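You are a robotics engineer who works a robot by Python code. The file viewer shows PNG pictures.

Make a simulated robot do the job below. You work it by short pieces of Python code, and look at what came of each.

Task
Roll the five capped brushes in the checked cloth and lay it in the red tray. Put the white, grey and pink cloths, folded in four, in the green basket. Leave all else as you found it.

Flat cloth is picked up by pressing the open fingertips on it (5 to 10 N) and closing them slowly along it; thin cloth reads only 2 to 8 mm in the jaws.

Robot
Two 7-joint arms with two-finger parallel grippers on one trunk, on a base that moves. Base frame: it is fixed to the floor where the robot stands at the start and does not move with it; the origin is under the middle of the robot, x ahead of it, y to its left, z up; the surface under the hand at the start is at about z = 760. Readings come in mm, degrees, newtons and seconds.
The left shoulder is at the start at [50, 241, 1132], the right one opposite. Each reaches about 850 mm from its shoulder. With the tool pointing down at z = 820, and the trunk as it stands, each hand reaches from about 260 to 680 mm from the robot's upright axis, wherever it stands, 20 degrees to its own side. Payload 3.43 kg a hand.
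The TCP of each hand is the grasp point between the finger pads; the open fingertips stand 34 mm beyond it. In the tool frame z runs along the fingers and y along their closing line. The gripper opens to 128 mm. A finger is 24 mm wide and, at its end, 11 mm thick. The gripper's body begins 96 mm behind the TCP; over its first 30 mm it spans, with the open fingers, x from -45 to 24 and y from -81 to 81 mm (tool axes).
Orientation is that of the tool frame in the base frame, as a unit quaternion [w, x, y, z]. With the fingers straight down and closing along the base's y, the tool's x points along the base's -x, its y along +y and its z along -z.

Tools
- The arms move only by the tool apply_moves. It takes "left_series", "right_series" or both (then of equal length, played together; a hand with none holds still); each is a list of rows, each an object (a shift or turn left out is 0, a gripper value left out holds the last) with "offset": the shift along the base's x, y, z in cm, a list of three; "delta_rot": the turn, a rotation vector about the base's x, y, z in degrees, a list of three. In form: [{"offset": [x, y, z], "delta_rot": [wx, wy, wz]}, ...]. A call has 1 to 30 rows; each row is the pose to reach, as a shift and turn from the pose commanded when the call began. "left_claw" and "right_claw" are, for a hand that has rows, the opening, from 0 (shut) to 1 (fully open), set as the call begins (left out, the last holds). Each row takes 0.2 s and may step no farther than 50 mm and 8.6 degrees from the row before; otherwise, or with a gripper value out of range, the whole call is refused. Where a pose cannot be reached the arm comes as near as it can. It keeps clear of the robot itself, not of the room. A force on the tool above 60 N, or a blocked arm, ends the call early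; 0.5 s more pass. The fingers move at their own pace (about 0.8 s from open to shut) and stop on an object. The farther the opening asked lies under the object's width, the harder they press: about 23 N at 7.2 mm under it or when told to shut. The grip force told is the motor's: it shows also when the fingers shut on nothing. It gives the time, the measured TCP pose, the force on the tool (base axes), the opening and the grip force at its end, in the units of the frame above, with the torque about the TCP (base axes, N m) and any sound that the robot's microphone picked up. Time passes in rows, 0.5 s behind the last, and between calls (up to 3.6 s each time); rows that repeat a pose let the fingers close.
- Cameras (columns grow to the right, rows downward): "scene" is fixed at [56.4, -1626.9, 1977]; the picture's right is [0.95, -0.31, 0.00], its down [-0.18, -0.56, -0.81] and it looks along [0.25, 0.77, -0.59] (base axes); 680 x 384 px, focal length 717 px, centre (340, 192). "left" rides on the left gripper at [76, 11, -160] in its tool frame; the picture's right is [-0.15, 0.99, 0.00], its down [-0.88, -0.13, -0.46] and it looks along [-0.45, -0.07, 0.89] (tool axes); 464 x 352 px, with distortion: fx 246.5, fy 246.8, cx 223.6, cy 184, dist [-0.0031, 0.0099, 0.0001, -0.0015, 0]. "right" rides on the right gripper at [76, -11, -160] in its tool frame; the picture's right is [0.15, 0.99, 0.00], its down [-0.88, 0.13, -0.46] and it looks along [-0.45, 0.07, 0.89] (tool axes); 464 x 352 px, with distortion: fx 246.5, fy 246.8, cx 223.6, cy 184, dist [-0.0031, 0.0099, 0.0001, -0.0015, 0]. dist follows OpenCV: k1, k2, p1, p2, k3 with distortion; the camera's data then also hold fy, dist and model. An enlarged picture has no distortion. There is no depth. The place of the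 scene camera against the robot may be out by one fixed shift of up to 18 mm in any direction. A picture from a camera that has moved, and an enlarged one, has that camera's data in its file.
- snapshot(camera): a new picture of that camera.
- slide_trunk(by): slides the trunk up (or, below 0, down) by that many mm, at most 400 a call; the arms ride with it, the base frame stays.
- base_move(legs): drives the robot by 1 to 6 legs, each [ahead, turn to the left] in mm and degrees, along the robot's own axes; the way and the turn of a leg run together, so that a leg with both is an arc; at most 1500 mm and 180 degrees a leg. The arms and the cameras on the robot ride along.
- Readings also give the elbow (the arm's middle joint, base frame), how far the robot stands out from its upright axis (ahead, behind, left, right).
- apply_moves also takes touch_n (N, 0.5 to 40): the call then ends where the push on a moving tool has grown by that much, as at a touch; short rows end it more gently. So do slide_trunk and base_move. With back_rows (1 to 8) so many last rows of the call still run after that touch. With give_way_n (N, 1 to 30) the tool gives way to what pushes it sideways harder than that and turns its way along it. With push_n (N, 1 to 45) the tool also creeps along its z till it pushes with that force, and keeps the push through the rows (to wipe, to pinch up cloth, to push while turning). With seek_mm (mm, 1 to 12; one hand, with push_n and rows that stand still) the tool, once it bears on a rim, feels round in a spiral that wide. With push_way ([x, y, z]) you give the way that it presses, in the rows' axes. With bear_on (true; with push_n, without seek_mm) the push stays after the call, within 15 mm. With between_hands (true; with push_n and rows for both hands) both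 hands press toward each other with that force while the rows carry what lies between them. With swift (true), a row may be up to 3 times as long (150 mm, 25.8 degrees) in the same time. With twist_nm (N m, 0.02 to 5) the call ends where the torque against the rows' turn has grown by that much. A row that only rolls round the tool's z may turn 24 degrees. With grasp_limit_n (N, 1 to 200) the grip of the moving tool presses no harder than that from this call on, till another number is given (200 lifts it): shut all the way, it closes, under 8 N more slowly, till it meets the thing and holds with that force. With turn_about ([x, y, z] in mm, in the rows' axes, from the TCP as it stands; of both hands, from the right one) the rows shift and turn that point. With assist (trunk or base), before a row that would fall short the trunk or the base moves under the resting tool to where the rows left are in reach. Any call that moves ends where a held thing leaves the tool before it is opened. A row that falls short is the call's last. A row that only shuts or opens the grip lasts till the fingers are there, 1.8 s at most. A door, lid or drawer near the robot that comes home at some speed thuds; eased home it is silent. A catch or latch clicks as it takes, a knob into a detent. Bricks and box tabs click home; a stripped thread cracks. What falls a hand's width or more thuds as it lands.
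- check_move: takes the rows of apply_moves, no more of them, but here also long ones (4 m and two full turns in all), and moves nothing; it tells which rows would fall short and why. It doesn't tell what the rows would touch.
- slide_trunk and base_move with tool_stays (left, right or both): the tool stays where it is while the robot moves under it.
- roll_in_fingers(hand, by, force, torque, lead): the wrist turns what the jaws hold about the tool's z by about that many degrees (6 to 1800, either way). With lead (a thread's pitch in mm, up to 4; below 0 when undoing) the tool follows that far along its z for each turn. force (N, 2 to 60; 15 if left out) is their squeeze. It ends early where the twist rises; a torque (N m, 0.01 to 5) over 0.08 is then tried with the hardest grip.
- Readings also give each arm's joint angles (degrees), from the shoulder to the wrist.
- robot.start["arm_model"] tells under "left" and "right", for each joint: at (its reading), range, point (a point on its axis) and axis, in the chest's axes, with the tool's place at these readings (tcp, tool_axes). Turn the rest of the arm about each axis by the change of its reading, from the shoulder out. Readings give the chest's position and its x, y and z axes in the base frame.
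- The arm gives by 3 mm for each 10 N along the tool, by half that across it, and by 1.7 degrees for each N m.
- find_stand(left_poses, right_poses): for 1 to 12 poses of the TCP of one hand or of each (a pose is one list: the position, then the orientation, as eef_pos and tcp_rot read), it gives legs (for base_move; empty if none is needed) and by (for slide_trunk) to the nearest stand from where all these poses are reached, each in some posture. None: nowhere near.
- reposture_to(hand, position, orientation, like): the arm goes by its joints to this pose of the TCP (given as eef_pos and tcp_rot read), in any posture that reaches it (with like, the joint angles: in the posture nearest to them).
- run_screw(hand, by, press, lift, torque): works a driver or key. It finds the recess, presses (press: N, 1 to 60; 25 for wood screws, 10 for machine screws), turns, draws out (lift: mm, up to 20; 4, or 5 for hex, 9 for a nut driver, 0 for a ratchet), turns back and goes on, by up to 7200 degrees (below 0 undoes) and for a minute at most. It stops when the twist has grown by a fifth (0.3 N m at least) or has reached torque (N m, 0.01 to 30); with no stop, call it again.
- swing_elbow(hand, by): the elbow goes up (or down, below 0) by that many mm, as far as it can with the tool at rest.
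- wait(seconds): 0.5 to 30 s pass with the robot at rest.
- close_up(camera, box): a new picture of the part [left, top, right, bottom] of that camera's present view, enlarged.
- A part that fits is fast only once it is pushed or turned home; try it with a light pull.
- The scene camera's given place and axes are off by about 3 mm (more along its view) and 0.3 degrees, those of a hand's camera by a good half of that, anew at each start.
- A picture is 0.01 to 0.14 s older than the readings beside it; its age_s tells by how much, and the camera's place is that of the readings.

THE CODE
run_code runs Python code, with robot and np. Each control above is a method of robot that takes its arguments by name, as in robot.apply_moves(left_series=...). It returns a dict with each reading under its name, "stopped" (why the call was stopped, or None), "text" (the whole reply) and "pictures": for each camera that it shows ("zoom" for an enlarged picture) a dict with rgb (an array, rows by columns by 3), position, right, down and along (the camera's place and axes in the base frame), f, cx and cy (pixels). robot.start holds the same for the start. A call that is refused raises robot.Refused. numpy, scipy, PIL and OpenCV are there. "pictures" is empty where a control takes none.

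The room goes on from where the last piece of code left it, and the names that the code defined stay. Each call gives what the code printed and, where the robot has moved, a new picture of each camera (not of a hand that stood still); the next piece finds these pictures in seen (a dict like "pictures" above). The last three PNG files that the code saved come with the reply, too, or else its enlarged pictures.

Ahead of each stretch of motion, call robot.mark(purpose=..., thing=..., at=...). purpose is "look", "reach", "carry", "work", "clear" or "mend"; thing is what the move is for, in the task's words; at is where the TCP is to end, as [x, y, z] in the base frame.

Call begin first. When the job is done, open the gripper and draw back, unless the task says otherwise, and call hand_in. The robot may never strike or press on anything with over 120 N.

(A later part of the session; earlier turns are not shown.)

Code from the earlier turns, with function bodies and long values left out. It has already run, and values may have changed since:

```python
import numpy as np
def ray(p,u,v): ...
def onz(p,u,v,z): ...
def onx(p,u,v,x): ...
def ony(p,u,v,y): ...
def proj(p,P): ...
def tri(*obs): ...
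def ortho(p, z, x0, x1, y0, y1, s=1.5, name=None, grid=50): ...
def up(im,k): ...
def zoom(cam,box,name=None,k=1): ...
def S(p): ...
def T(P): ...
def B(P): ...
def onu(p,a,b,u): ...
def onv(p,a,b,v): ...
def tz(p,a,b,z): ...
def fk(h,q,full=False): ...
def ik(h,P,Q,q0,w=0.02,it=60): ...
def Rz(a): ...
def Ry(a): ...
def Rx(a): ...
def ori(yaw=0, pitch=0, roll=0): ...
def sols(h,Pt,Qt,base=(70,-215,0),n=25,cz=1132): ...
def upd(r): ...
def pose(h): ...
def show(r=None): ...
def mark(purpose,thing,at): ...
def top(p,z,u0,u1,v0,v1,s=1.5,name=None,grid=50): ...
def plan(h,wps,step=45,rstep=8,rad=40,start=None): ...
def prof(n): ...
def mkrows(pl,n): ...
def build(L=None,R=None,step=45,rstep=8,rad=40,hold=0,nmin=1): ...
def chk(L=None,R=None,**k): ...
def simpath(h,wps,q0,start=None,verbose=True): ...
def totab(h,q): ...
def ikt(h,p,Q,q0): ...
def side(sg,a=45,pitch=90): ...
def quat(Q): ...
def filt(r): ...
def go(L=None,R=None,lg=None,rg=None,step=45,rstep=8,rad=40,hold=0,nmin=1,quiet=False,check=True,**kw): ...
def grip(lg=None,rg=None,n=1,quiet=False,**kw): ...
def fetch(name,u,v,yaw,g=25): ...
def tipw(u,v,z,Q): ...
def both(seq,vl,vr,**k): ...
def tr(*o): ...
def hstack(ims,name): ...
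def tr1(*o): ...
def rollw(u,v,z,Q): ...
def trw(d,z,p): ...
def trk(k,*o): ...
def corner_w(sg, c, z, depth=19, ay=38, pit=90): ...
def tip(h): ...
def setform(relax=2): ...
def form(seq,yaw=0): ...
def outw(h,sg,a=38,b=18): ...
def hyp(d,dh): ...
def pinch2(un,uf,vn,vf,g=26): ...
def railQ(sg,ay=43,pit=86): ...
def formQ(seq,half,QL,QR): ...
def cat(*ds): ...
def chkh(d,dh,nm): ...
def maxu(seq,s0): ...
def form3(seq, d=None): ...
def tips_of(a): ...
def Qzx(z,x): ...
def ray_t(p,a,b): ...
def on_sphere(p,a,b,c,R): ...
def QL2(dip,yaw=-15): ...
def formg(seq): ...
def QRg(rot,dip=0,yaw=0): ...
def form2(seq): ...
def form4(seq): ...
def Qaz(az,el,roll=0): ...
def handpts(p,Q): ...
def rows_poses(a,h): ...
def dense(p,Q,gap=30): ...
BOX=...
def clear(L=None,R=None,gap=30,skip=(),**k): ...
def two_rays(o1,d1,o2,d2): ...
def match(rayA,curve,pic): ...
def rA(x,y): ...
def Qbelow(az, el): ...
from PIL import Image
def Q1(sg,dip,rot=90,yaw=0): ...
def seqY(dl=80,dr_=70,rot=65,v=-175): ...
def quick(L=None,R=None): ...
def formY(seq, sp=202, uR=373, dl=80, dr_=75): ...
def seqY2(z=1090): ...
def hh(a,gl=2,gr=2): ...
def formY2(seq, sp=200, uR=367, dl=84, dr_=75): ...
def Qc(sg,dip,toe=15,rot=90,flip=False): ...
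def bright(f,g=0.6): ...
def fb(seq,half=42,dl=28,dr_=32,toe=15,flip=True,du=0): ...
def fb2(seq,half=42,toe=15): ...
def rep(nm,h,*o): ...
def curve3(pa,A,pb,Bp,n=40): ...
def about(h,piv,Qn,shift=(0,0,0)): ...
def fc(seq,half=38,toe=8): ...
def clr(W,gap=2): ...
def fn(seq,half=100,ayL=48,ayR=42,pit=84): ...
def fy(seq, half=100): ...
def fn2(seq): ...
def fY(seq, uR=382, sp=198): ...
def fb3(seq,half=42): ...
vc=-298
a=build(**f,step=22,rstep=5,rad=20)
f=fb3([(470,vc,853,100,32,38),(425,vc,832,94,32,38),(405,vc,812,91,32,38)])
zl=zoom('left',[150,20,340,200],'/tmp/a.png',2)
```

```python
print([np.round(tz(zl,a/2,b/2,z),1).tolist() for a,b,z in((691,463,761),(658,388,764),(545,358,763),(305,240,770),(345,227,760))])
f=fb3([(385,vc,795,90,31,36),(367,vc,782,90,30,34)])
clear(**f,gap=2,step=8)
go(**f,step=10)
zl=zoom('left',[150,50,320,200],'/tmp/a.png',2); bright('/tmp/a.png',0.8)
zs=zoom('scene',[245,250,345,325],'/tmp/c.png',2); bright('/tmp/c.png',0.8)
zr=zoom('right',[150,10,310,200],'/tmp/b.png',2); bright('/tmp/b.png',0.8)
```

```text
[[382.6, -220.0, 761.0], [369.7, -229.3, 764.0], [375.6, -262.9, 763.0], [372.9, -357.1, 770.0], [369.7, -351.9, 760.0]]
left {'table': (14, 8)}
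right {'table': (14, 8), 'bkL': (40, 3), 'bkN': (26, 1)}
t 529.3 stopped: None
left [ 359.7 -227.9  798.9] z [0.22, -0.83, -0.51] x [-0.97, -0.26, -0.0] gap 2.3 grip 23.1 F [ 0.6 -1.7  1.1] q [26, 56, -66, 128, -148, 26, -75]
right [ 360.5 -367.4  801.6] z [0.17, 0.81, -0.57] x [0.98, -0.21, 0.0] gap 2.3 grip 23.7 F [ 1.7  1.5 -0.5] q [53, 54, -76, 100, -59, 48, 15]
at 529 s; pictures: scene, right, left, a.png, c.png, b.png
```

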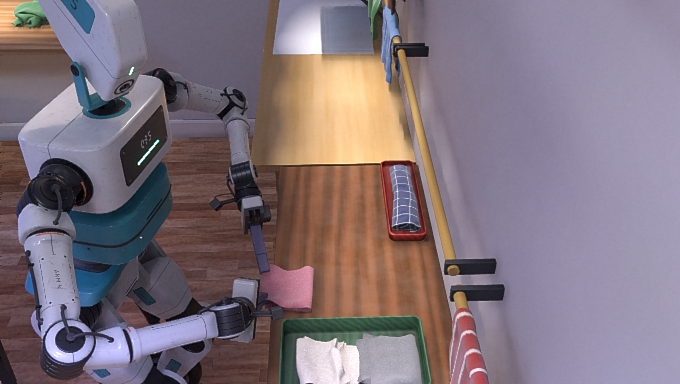

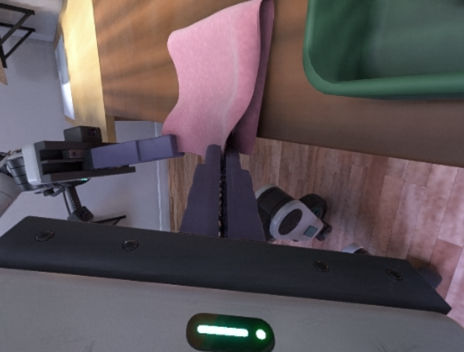

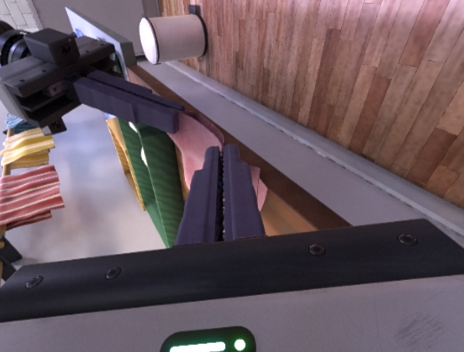

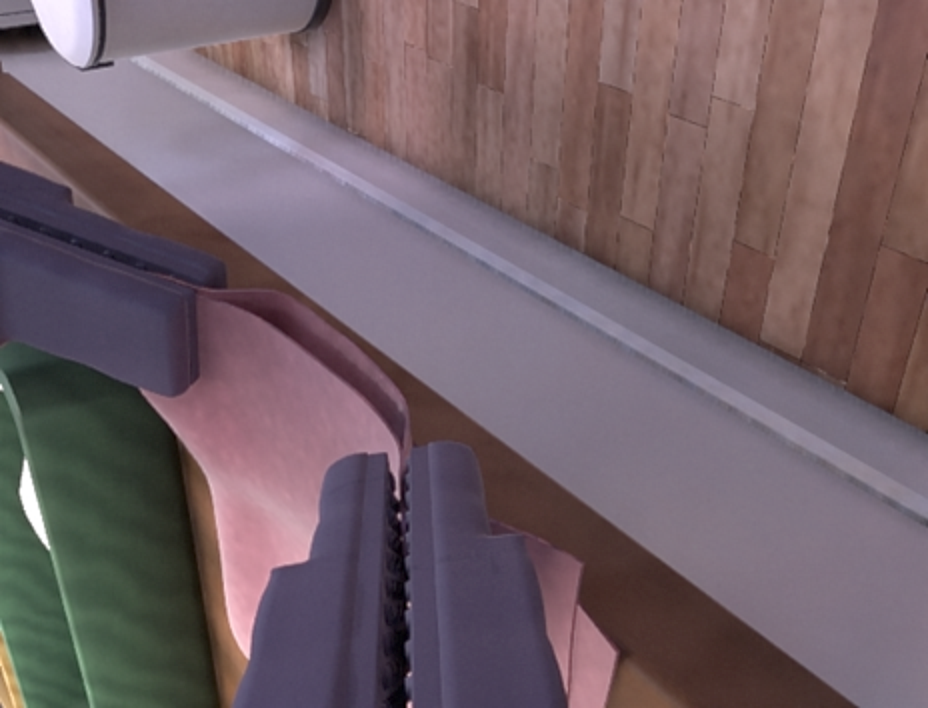

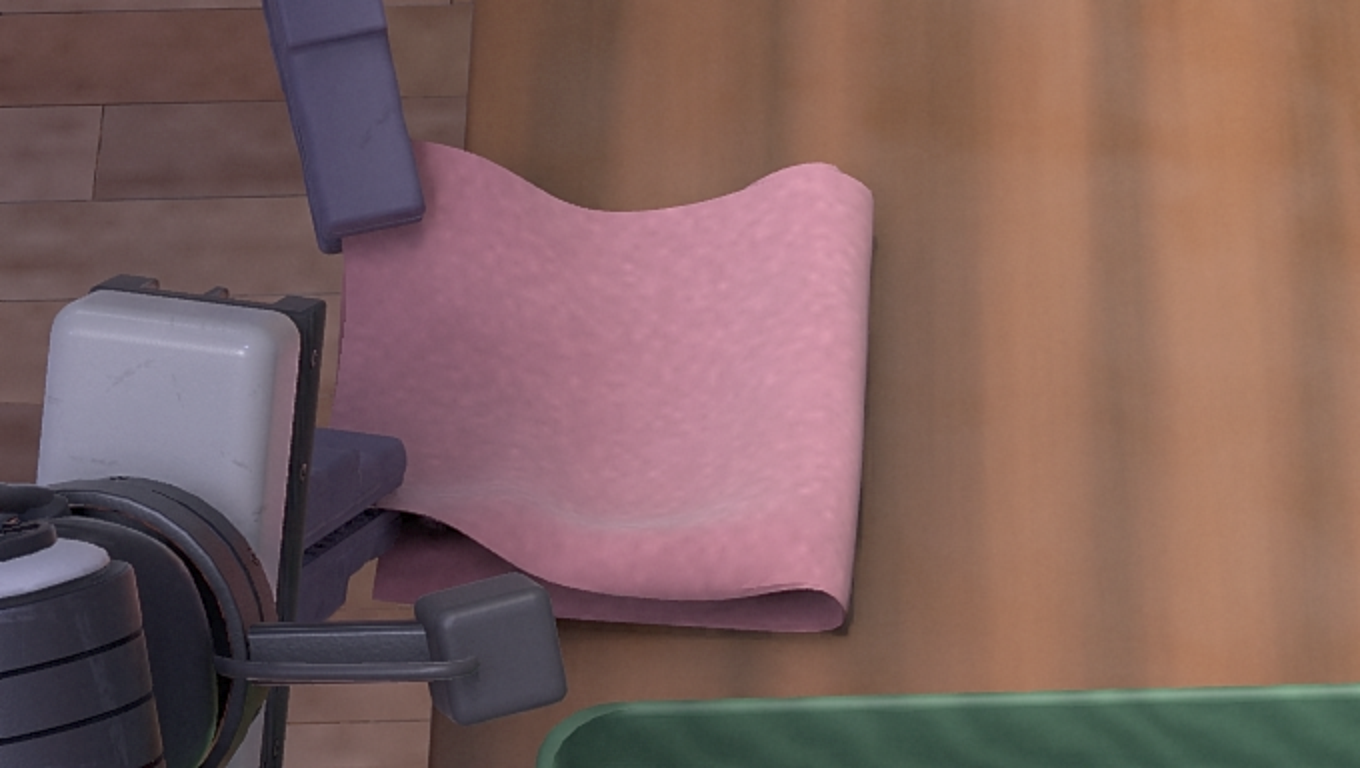

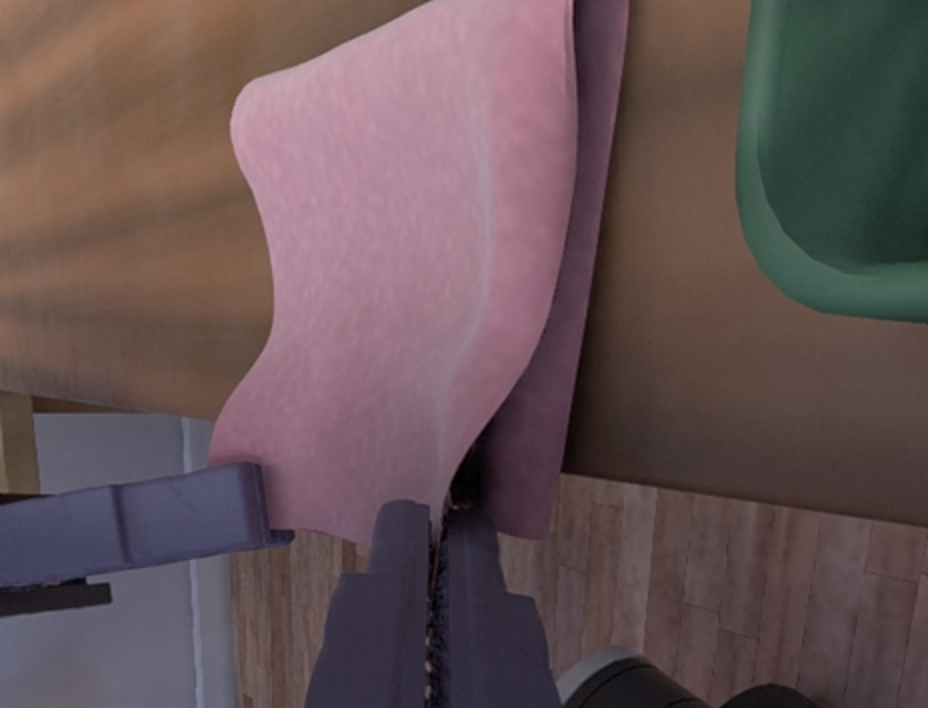

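```python
QLc=Qc(1,32,15,90,True); QRc=Qc(-1,36,12)
L=[tipw(385,-256,790,QLc),tipw(398,-256,784,QLc),tipw(397,-256,771.4,QLc)]; R=[tipw(384,-340,792,QRc),tipw(397,-340,790,QRc),tipw(396,-340,786,QRc)]
mark('mend','pink cloth',L[-1][0])
go(L,R,step=10,rad=3)
tl,tR=tip('left'),tip('right')
go([tipw(tl[0]-11.5,tl[1],tl[2]-0.7,QLc)],[tipw(tR[0]-11.5,tR[1],tR[2],QRc)],step=6)
zl=zoom('left',[150,50,320,200],'/tmp/a.png',2); bright('/tmp/a.png',0.8)
zs=zoom('scene',[245,250,345,325],'/tmp/c.png',2); bright('/tmp/c.png',0.8)
```

```text
t 531.0 stopped: None
left [ 389.5 -228.6  790.2] z [0.22, -0.82, -0.53] x [-0.96, -0.26, -0.0] gap 2.3 grip 22.7 F [-0.1 -1.   3.1] q [33, 55, -70, 122, -141, 24, -78]
right [ 390.7 -366.9  805.3] z [0.17, 0.79, -0.58] x [0.98, -0.21, -0.0] gap 2.3 grip 23.3 F [ 1.2  2.8 -0.6] q [56, 49, -77, 94, -60, 51, 17]
t 531.8 stopped: None
left [ 378.2 -228.2  790.1] z [0.22, -0.82, -0.53] x [-0.97, -0.25, -0.0] gap 2.3 grip 22.7 F [ 1.  -0.9  2.9] q [32, 55, -70, 124, -143, 26, -77]
right [ 378.7 -367.2  805.5] z [0.17, 0.79, -0.59] x [0.98, -0.21, -0.0] gap 2.3 grip 23.7 F [ 3.7  4.4 -0.1] q [56, 51, -77, 97, -61, 50, 18]
at 532 s; pictures: scene, right, left, a.png, c.png
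```

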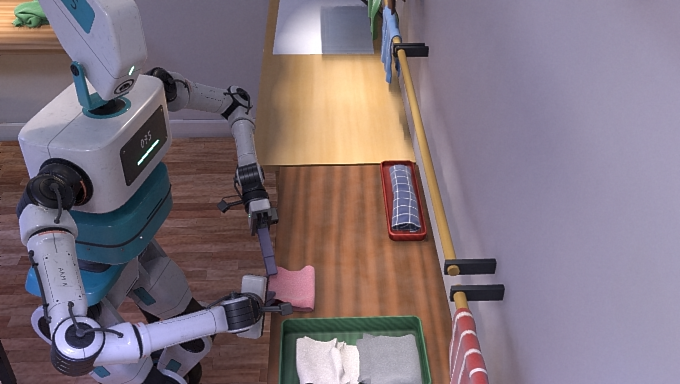

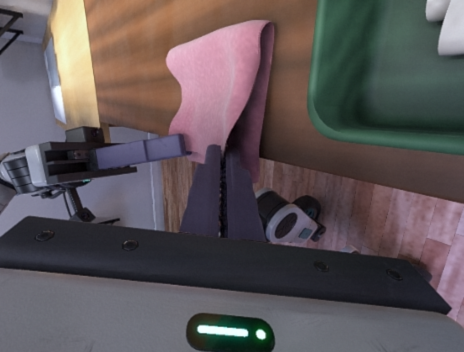

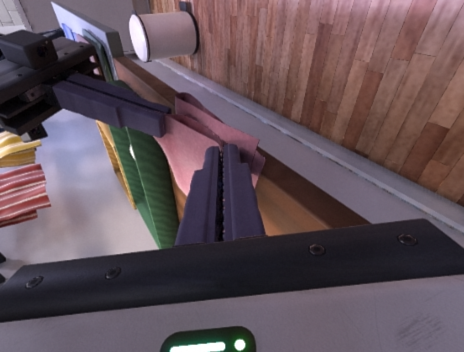

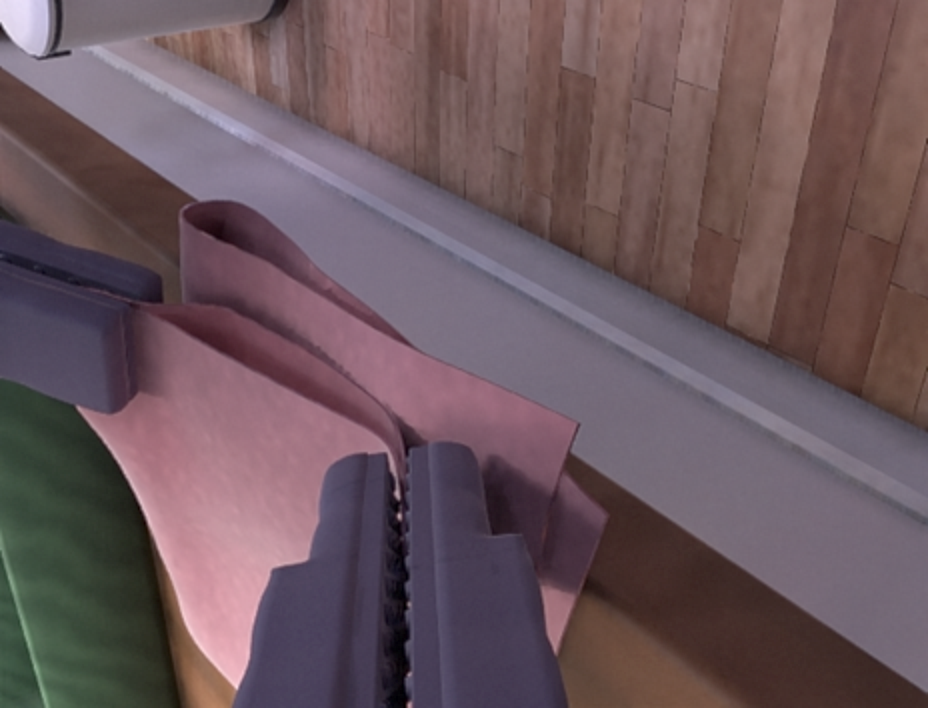

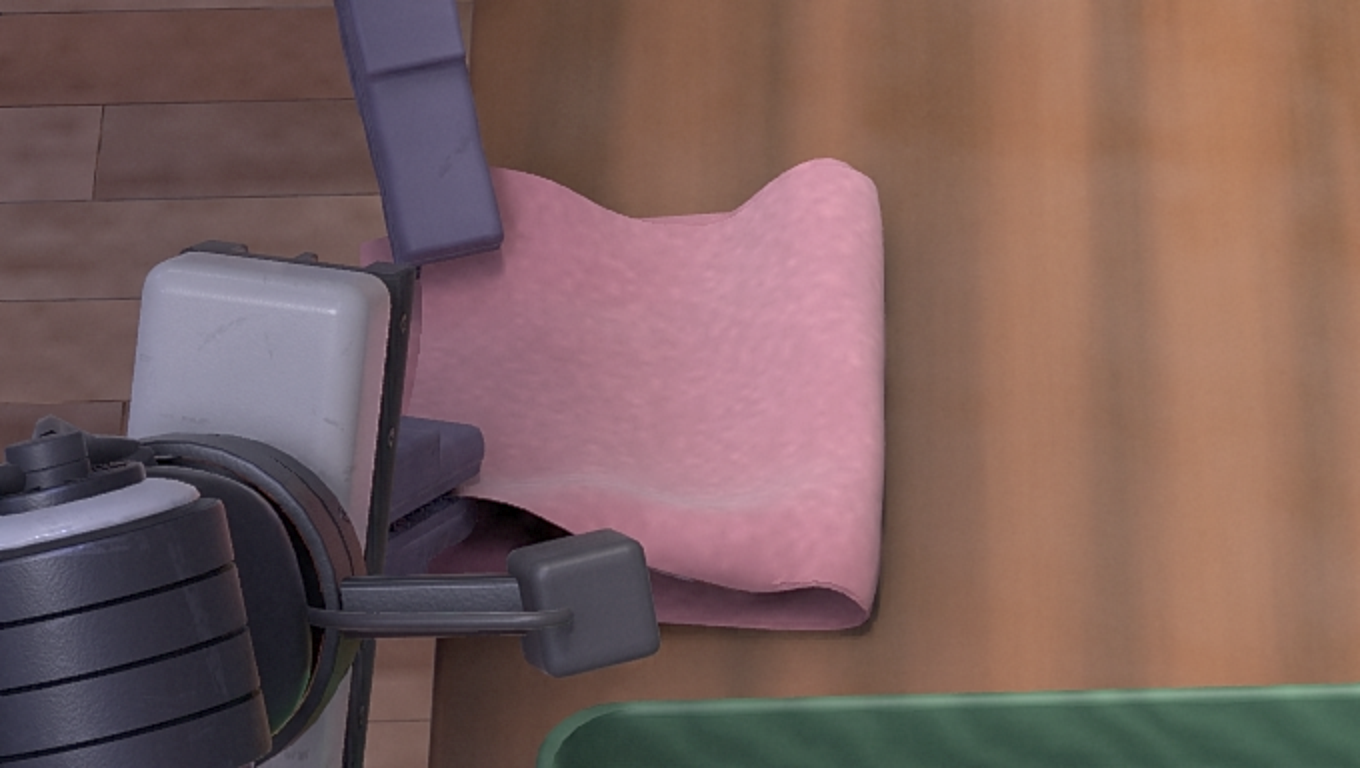

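```python
show()
pl=robot.snapshot(camera='left')['pictures']['left']; pr=robot.snapshot(camera='right')['pictures']['right']; ps=robot.snapshot(camera='scene')['pictures']['scene']
Image.fromarray(up(pl['rgb'],2)).save('l.png'); Image.fromarray(up(pr['rgb'],2)).save('r.png'); Image.fromarray(up(ps['rgb'],2)).save('s.png')
```

```text
left [ 378.2 -228.2  790.1] z [0.22, -0.82, -0.53] x [-0.97, -0.25, -0.0] gap 2.3 grip 22.7 F [ 1.  -0.9  2.9] q [32, 55, -70, 124, -143, 26, -77]
right [ 378.7 -367.2  805.5] z [0.17, 0.79, -0.59] x [0.98, -0.21, -0.0] gap 2.3 grip 23.7 F [ 3.7  4.4 -0.1] q [56, 51, -77, 97, -61, 50, 18]
at 532 s; pictures: l.png, r.png, s.png
```

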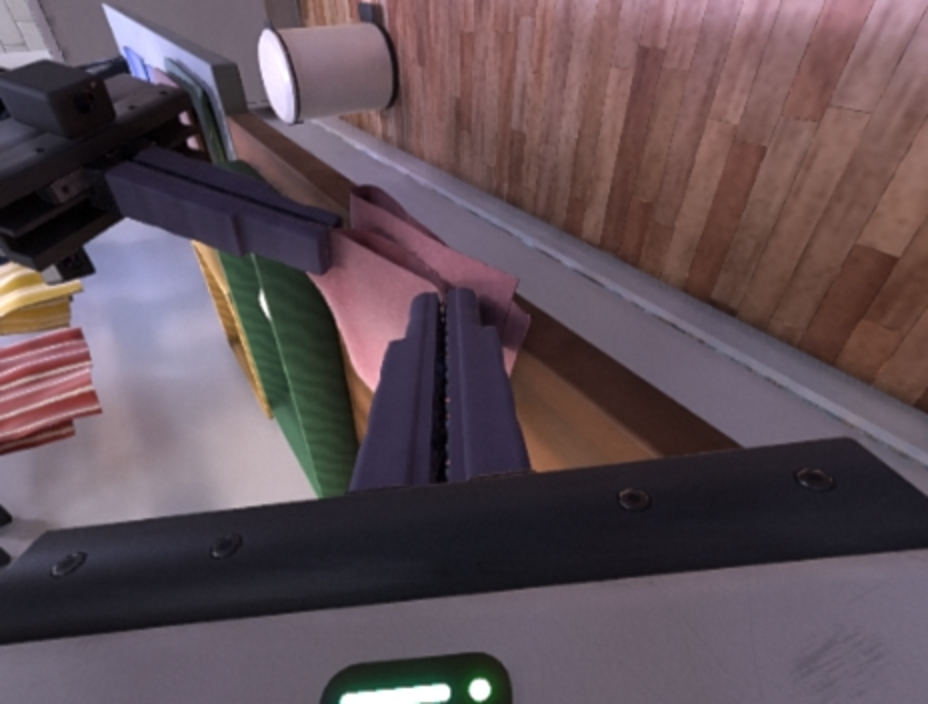

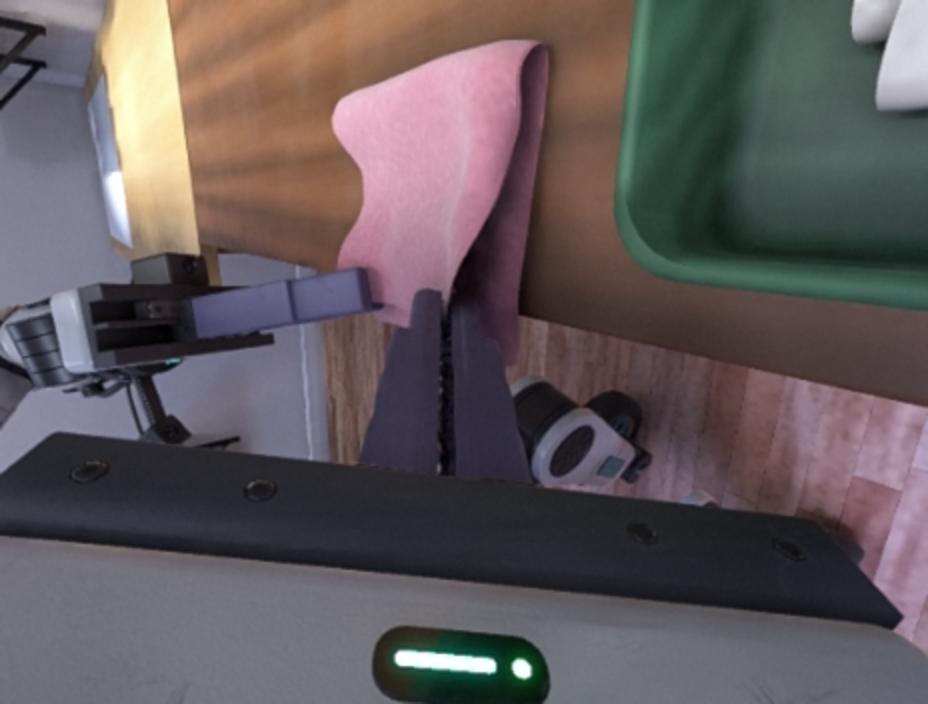

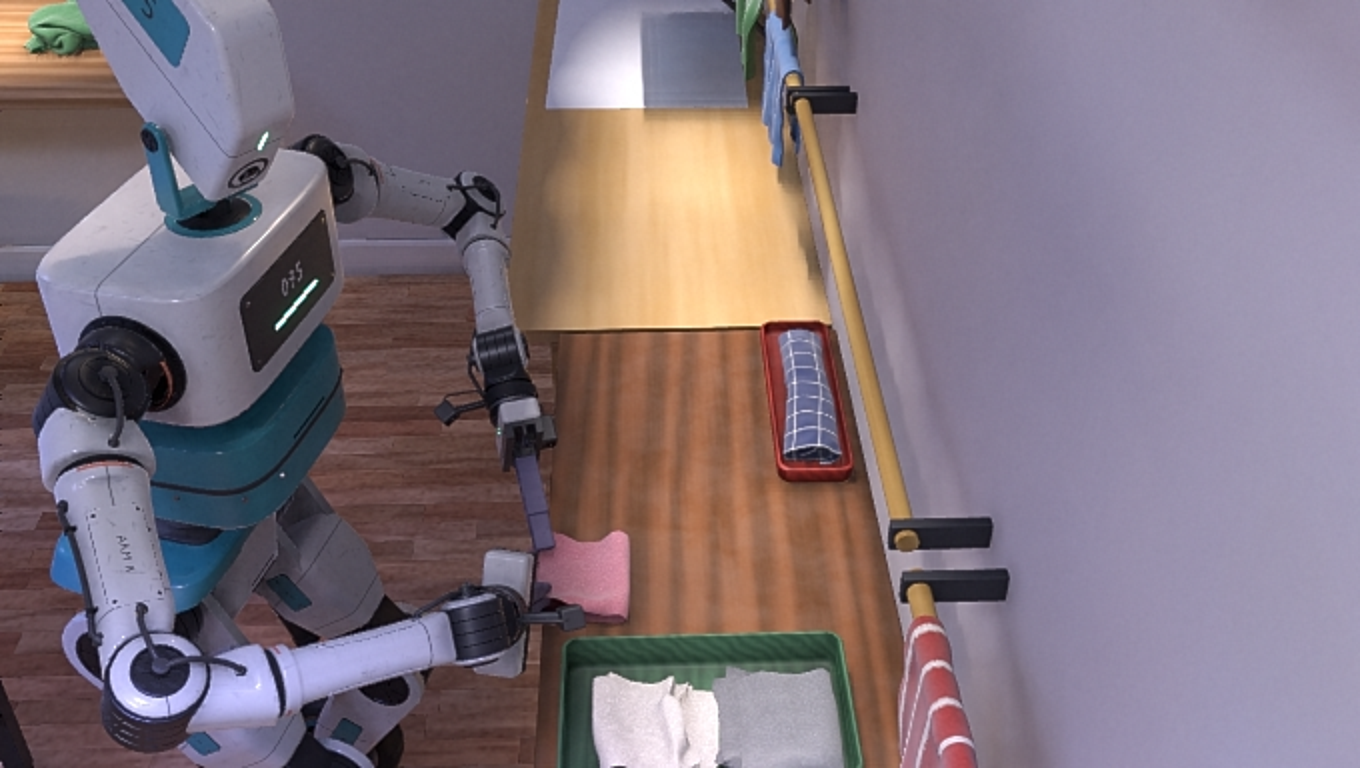

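```python
for nm,p,a,b in (('2nd layer corner',pl,519,278),('lowest corner',pl,529,317),('fold end L',pl,360,187),('fold end R',pr,513,366),('fold back R',pr,547,45)):
    print(nm,[np.round(tz(p,a/2,b/2,z),0).tolist() for z in (755,760,764)])
print(tr((pl,360,187),(pr,513,366)))
print(tip('left'),tip('right'))
zoom('left',[150,70,290,200],'zl.png'); zoom('right',[150,100,290,210],'zr.png'); zoom('scene',[250,250,340,325],'zs.png')
for f in('zl.png','zr.png'): bright(f)
```

```text
2nd layer corner [[360.0, -231.0, 755.0], [356.0, -226.0, 760.0], [353.0, -221.0, 764.0]]
lowest corner [[373.0, -224.0, 755.0], [369.0, -219.0, 760.0], [365.0, -215.0, 764.0]]
fold end L [[367.0, -370.0, 755.0], [363.0, -358.0, 760.0], [359.0, -348.0, 764.0]]
fold end R [[361.0, -348.0, 755.0], [363.0, -353.0, 760.0], [365.0, -357.0, 764.0]]
fold back R [[487.0, -355.0, 755.0], [485.0, -360.0, 760.0], [484.0, -364.0, 764.0]]
(array([ 362.7, -354.6,  761.1]), [1.0, 1.0])
[ 385.6 -256.1  772.1] [ 384.3 -340.4  785.3]
at 532 s; pictures: zs.png, zl.png, zr.png
```

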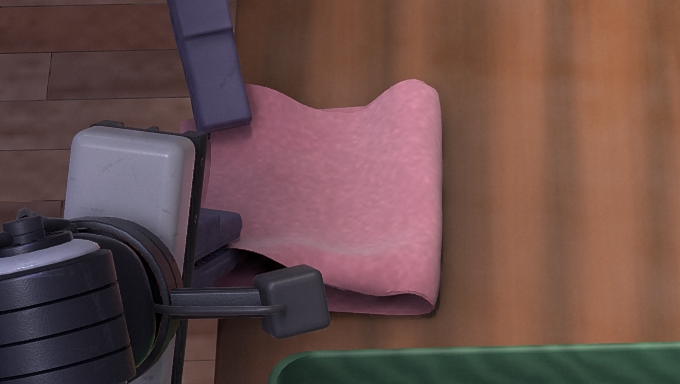

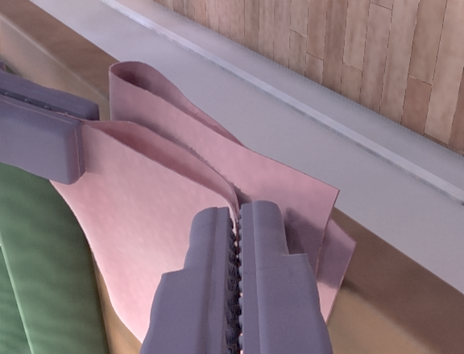

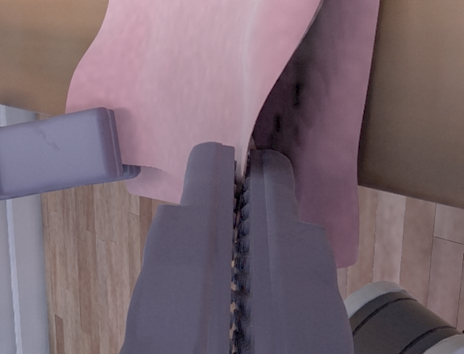

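```python
mark('work','pink cloth',(366,-228,800))
r=go(L=[tipw(384,-256,781,QLc),tipw(371,-256,780,QLc)],R=[tipw(383,-341,786,QRc),tipw(372,-341,784,QRc)],step=8,rad=4)
pl=robot.snapshot(camera='left')['pictures']['left']; pr=robot.snapshot(camera='right')['pictures']['right']
zoom('left',[150,70,290,200],'zl.png'); zoom('right',[150,0,300,210],'zr.png'); zoom('scene',[250,250,340,325],'zs.png')
for f in('zl.png','zr.png'): bright(f)
```

```text
t 533.0 stopped: None
left [ 363.3 -228.   796.9] z [0.22, -0.82, -0.53] x [-0.96, -0.26, 0.0] gap 2.3 grip 23.5 F [ 0.8 -1.6  1. ] q [28, 56, -67, 128, -148, 28, -74]
right [ 366.9 -367.3  804.5] z [0.17, 0.79, -0.59] x [0.98, -0.21, -0.0] gap 2.3 grip 22.6 F [ 2.5  2.9 -0.8] q [55, 53, -77, 100, -61, 49, 18]
at 533 s; pictures: scene, right, left, zs.png, zl.png, zr.png
```

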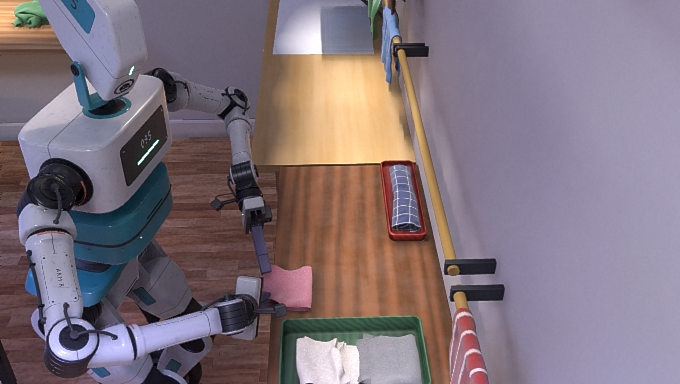

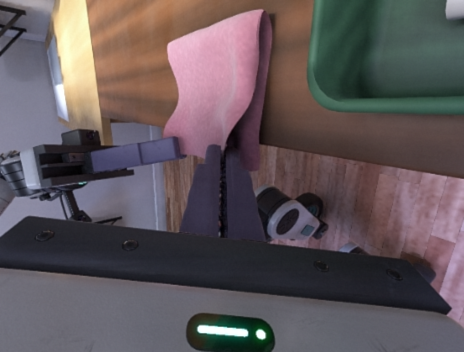

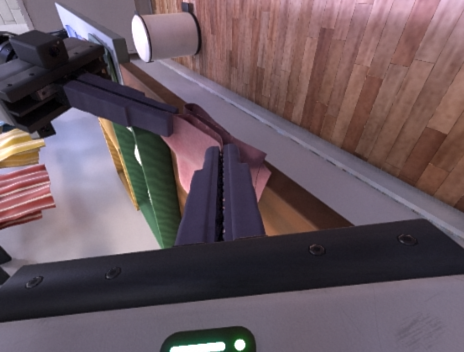

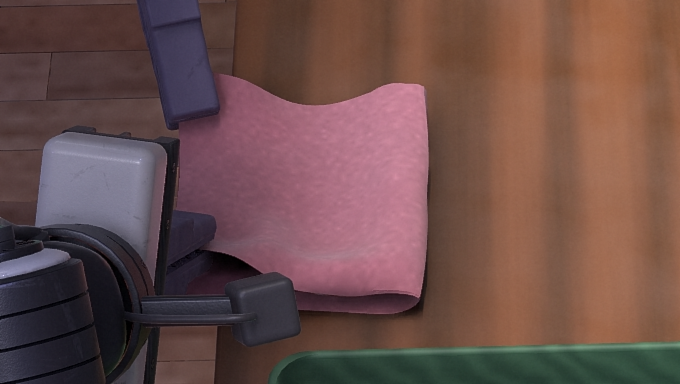

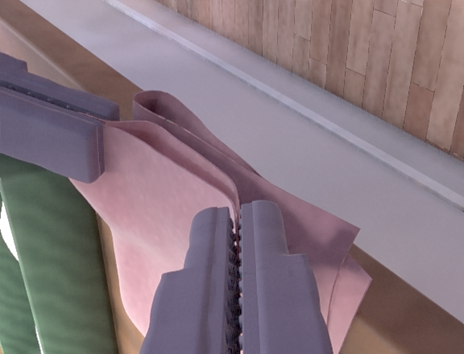

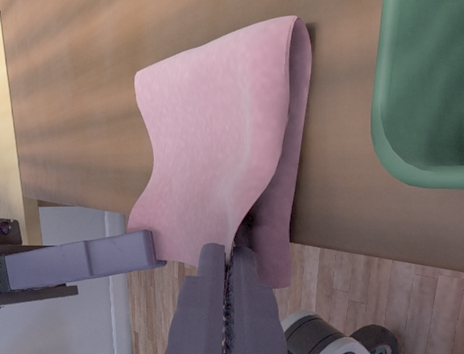

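```python
mark('clear','pink cloth',(356,-168,810))
grip(13,13,n=2,quiet=True)
r=go(L=[tipw(369,-222,792,QLc),tipw(364,-196,792,QLc)],R=[tipw(372,-368,801,QRc),tipw(366,-392,801,QRc)],step=16,rad=10)
pl=robot.snapshot(camera='left')['pictures']['left']; pr=robot.snapshot(camera='right')['pictures']['right']
zl=zoom('left',[140,70,300,190],'zl.png',2); zr=zoom('right',[110,0,310,180],'zr.png',2); zs=zoom('scene',[250,250,340,325],'zs.png')
for f in('zl.png','zr.png'): bright(f)
```

```text
t 539.9 stopped: None
left [ 356.4 -168.8  810.4] z [0.22, -0.82, -0.53] x [-0.97, -0.26, 0.0] gap 13.3 grip 0.1 F [ 0.3 -1.1  0.7] q [29, 70, -69, 133, -140, 19, -78]
right [ 360.2 -419.3  821. ] z [0.17, 0.79, -0.59] x [0.98, -0.21, -0.0] gap 13.3 grip 0.0 F [2.5 4.5 1.4] q [55, 59, -73, 98, -56, 55, 12]
at 540 s; pictures: scene, right, left, zs.png, zl.png, zr.png
```

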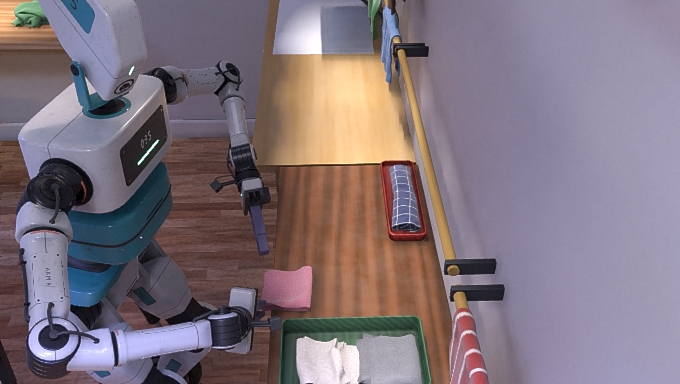

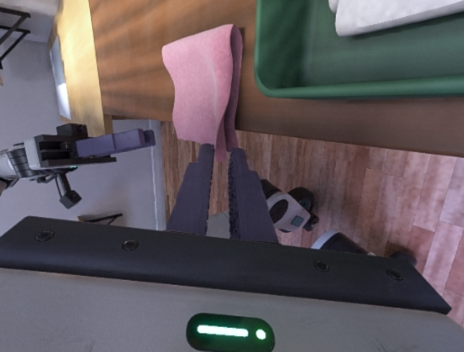

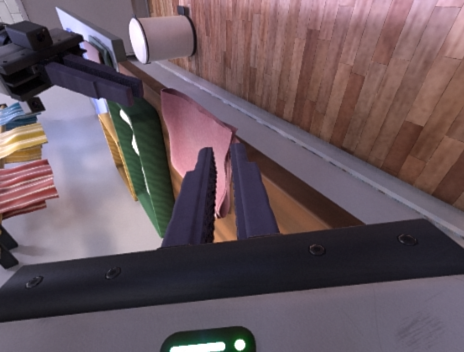

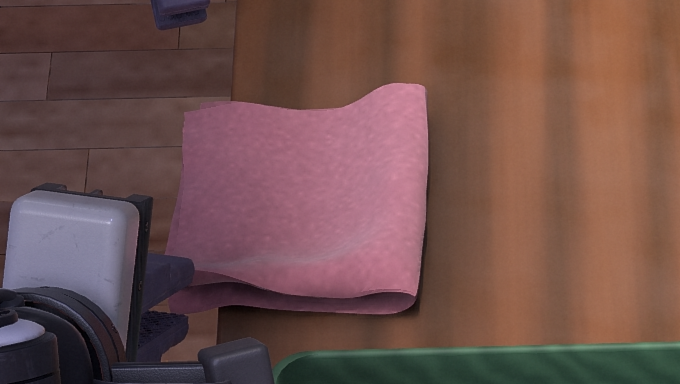

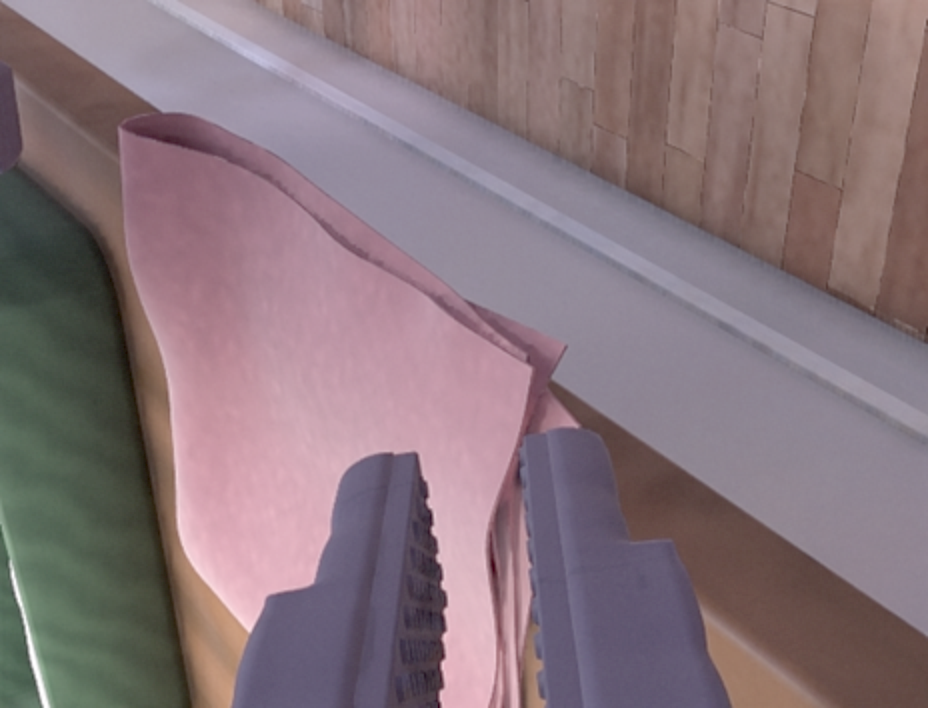

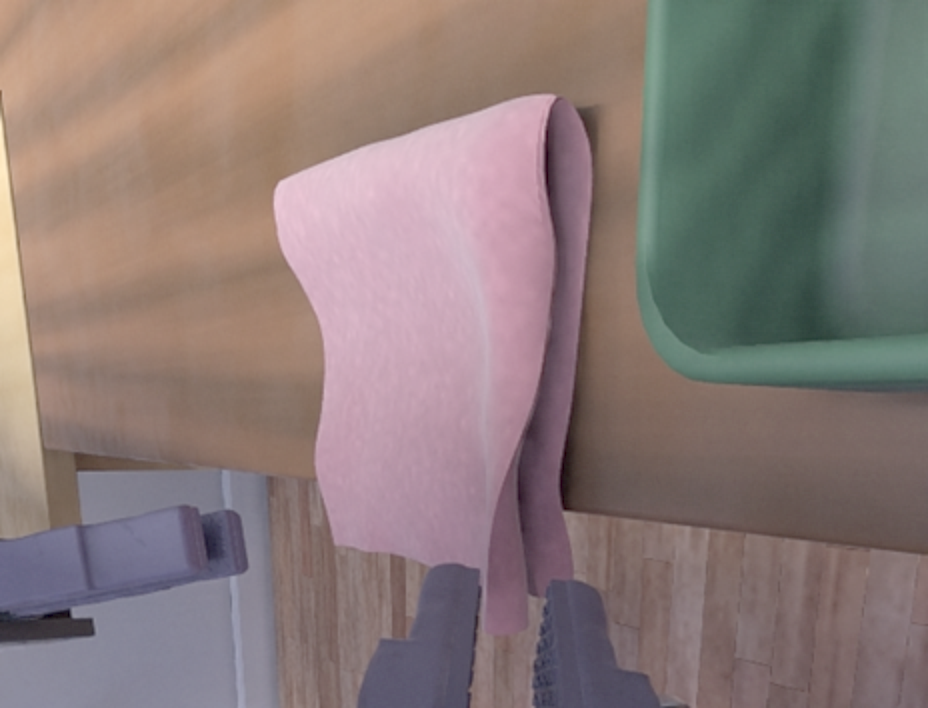

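```python
print('top corner',tr((zl,531,366),(zr,335,545)), tr((zl,531,366),(S(zs),370,222)))
print('upper fold top',tr((zl,120,126),(zr,490,633)))
print('upper fold bot',tr((zl,200,117),(zr,527,630)))
print('2nd',[np.round(tz(zl,567/2,345/2,z)).tolist() for z in (754,758,762)])
print('lowest',[np.round(tz(S(zs),200,102,z)).tolist() for z in (756,760,764)])
print('lower fold',[np.round(tz(zr,572/2,585/2,z)).tolist() for z in (754,758,762,766)])
print('edge',np.round(tz(zr,566/2,511/2,760),1),np.round(tz(zr,900/2,550/2,760),1),np.round(tz(zr,300/2,478/2,760),1))
print(BOX)
```

```text
top corner (array([ 362.1, -226.9,  762.3]), [1.6, 1.6]) (array([ 362.1, -229.2,  760.5]), [0.2, 0.2])
upper fold top (array([ 354.4, -352.8,  781.7]), [1.6, 1.6])
upper fold bot (array([ 353.2, -347.1,  765.6]), [0.8, 0.8])
2nd [[359.0, -228.0, 754.0], [356.0, -223.0, 758.0], [353.0, -217.0, 762.0]]
lowest [[369.0, -218.0, 756.0], [369.0, -222.0, 760.0], [370.0, -227.0, 764.0]]
lower fold [[366.0, -351.0, 754.0], [367.0, -356.0, 758.0], [368.0, -361.0, 762.0], [369.0, -366.0, 766.0]]
edge [ 386.3 -354.9  760. ] [ 387.3 -451.6  760. ] [ 385.3 -192.4  760. ]
{'table': ([384, -660, 722], [802, 225, 760]), 'bkL': ([412, -442, 760], [724, -434, 806]), 'bkR': ([412, -634, 760], [724, -626, 806]), 'bkN': ([412, -634, 760], [420, -434, 806]), 'bkF': ([716, -634, 760], [724, -434, 806]), 'wall': ([802, -2000, 0], [900, 2000, 3000]), 'rail': ([715, -640, 1132], [740, 900, 1156]), 'pink': ([703, -600, 1003], [745, -370, 1156]), 'stripe': ([700, -1000, 990], [745, -660, 1160]), 'tray': ([686, -133, 760], [790, 220, 800])}
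at 540 s; pictures: none, as the robot has not moved
```

```python
QLc=Qc(1,32,15,90,True); QRc=Qc(-1,33,12)
WL=[tipw(369,-200,768,QLc),tipw(372,-215,760,QLc),tipw(372,-252,759,QLc)]
WR=[tipw(369,-392,772,QRc),tipw(372,-372,764,QRc),tipw(372,-326,763,QRc)]
clear(WL,None,46,skip=('pink',),step=16,rad=10); clear(None,WR,60,skip=('pink',),step=16,rad=10)
print(quick(WL,WR)); print(hh(build(WL,WR,step=16,rad=10),46,60))
```

```text
left {'table': (5, 4)}
right {'table': (5, 8), 'bkL': (41, 2), 'bkN': (33, 6)}
every row is in reach
[149, 148, 136, 112, 87, 62, 42, 31]
at 540 s; pictures: scene
```

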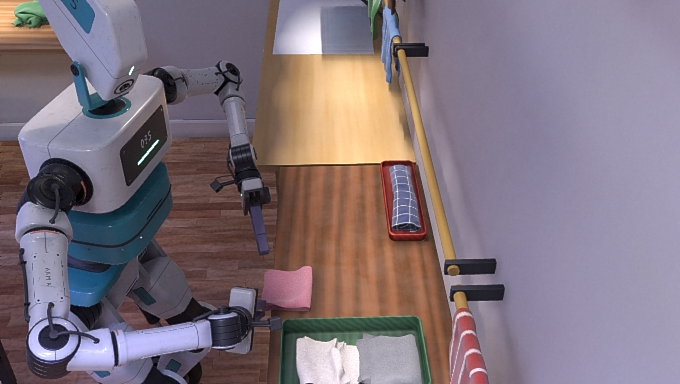

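```python
mark('reach','pink cloth',tipw(372,-252,759,QLc)[0])
r=go(L=WL,R=WR,lg=46,rg=60,step=12,rad=10)
zl=zoom('left',[120,60,330,220],'zl.png',2); zr=zoom('right',[110,20,330,220],'zr.png',2); zs=zoom('scene',[240,245,340,325],'zs.png')
for f in('zl.png','zr.png'): bright(f)
```

```text
t 542.1 stopped: None
left [ 365.2 -223.7  776.4] z [0.22, -0.82, -0.53] x [-0.97, -0.26, 0.0] gap 46.4 grip 0.0 F [ 0.5 -0.4  0.8] q [26, 55, -68, 124, -146, 24, -78]
right [ 366.5 -353.8  781.7] z [0.17, 0.82, -0.54] x [0.98, -0.21, 0.0] gap 59.7 grip 0.0 F [ 0.3  2.9 -1.9] q [50, 51, -76, 97, -59, 46, 12]
at 542 s; pictures: scene, right, left, zs.png, zl.png, zr.png
```

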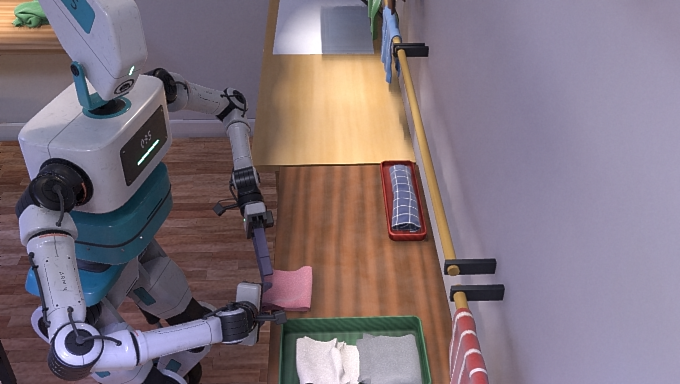

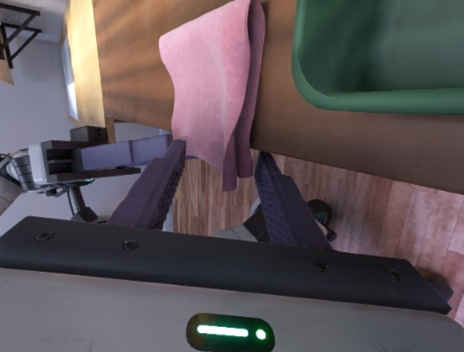

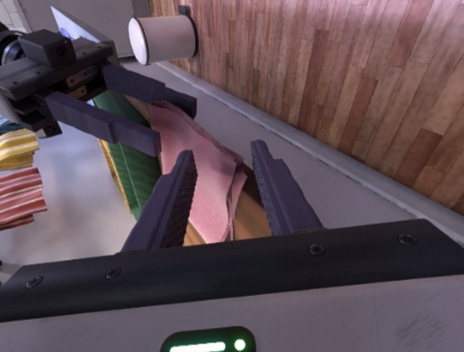

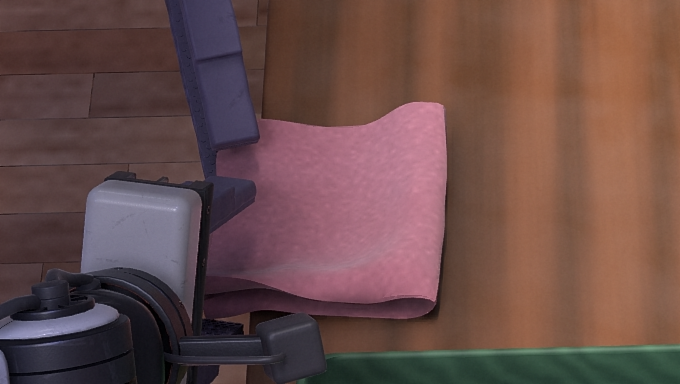

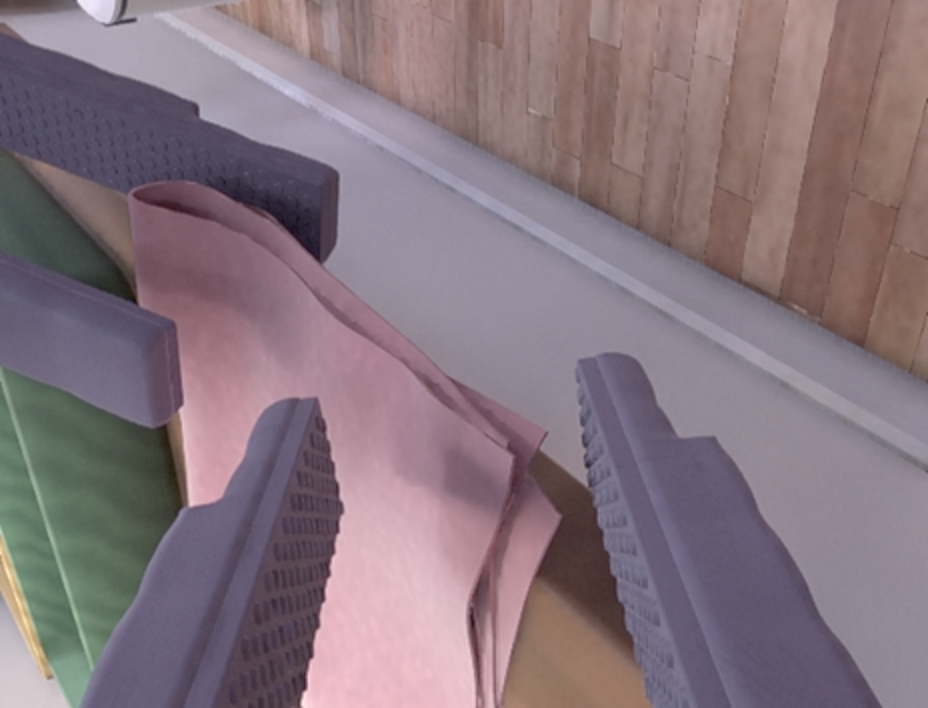

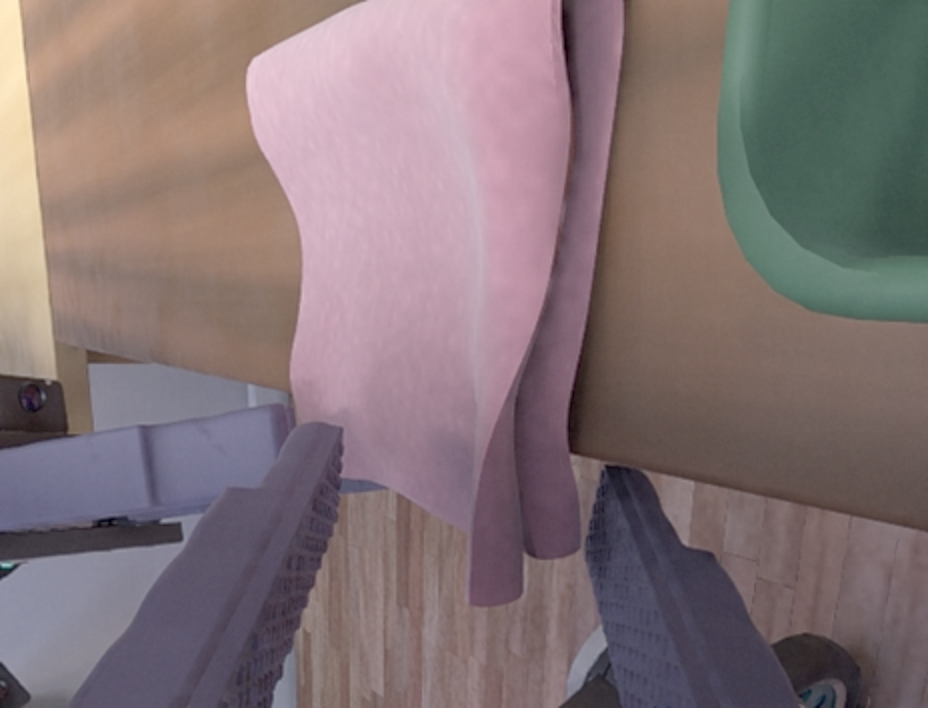

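```python
mark('reach','pink cloth',tipw(373,-252,772,QLc)[0])
go(L=[tipw(373,-252,771,QLc)],R=[tipw(373,-326,772,QRc)],step=10,quiet=True)
r=grip(0,0,n=4)
zl=zoom('left',[120,60,330,220],'zl.png',2); zr=zoom('right',[110,20,330,220],'zr.png',2); zs=zoom('scene',[240,245,340,325],'zs.png')
for f in('zl.png','zr.png'): bright(f)
```

```text
t 544.5 stopped: None
left [ 365.3 -223.5  789.1] z [0.23, -0.82, -0.53] x [-0.96, -0.26, -0.0] gap 3.0 grip 22.7 F [ 1.4 -2.   0.4] q [27, 56, -66, 126, -146, 27, -77]
right [ 366.4 -353.9  790.3] z [0.18, 0.82, -0.54] x [0.98, -0.21, 0.0] gap 3.4 grip 23.0 F [ 1.4  3.1 -2.1] q [51, 51, -76, 98, -59, 47, 14]
at 545 s; pictures: scene, right, left, zs.png, zl.png, zr.png
```

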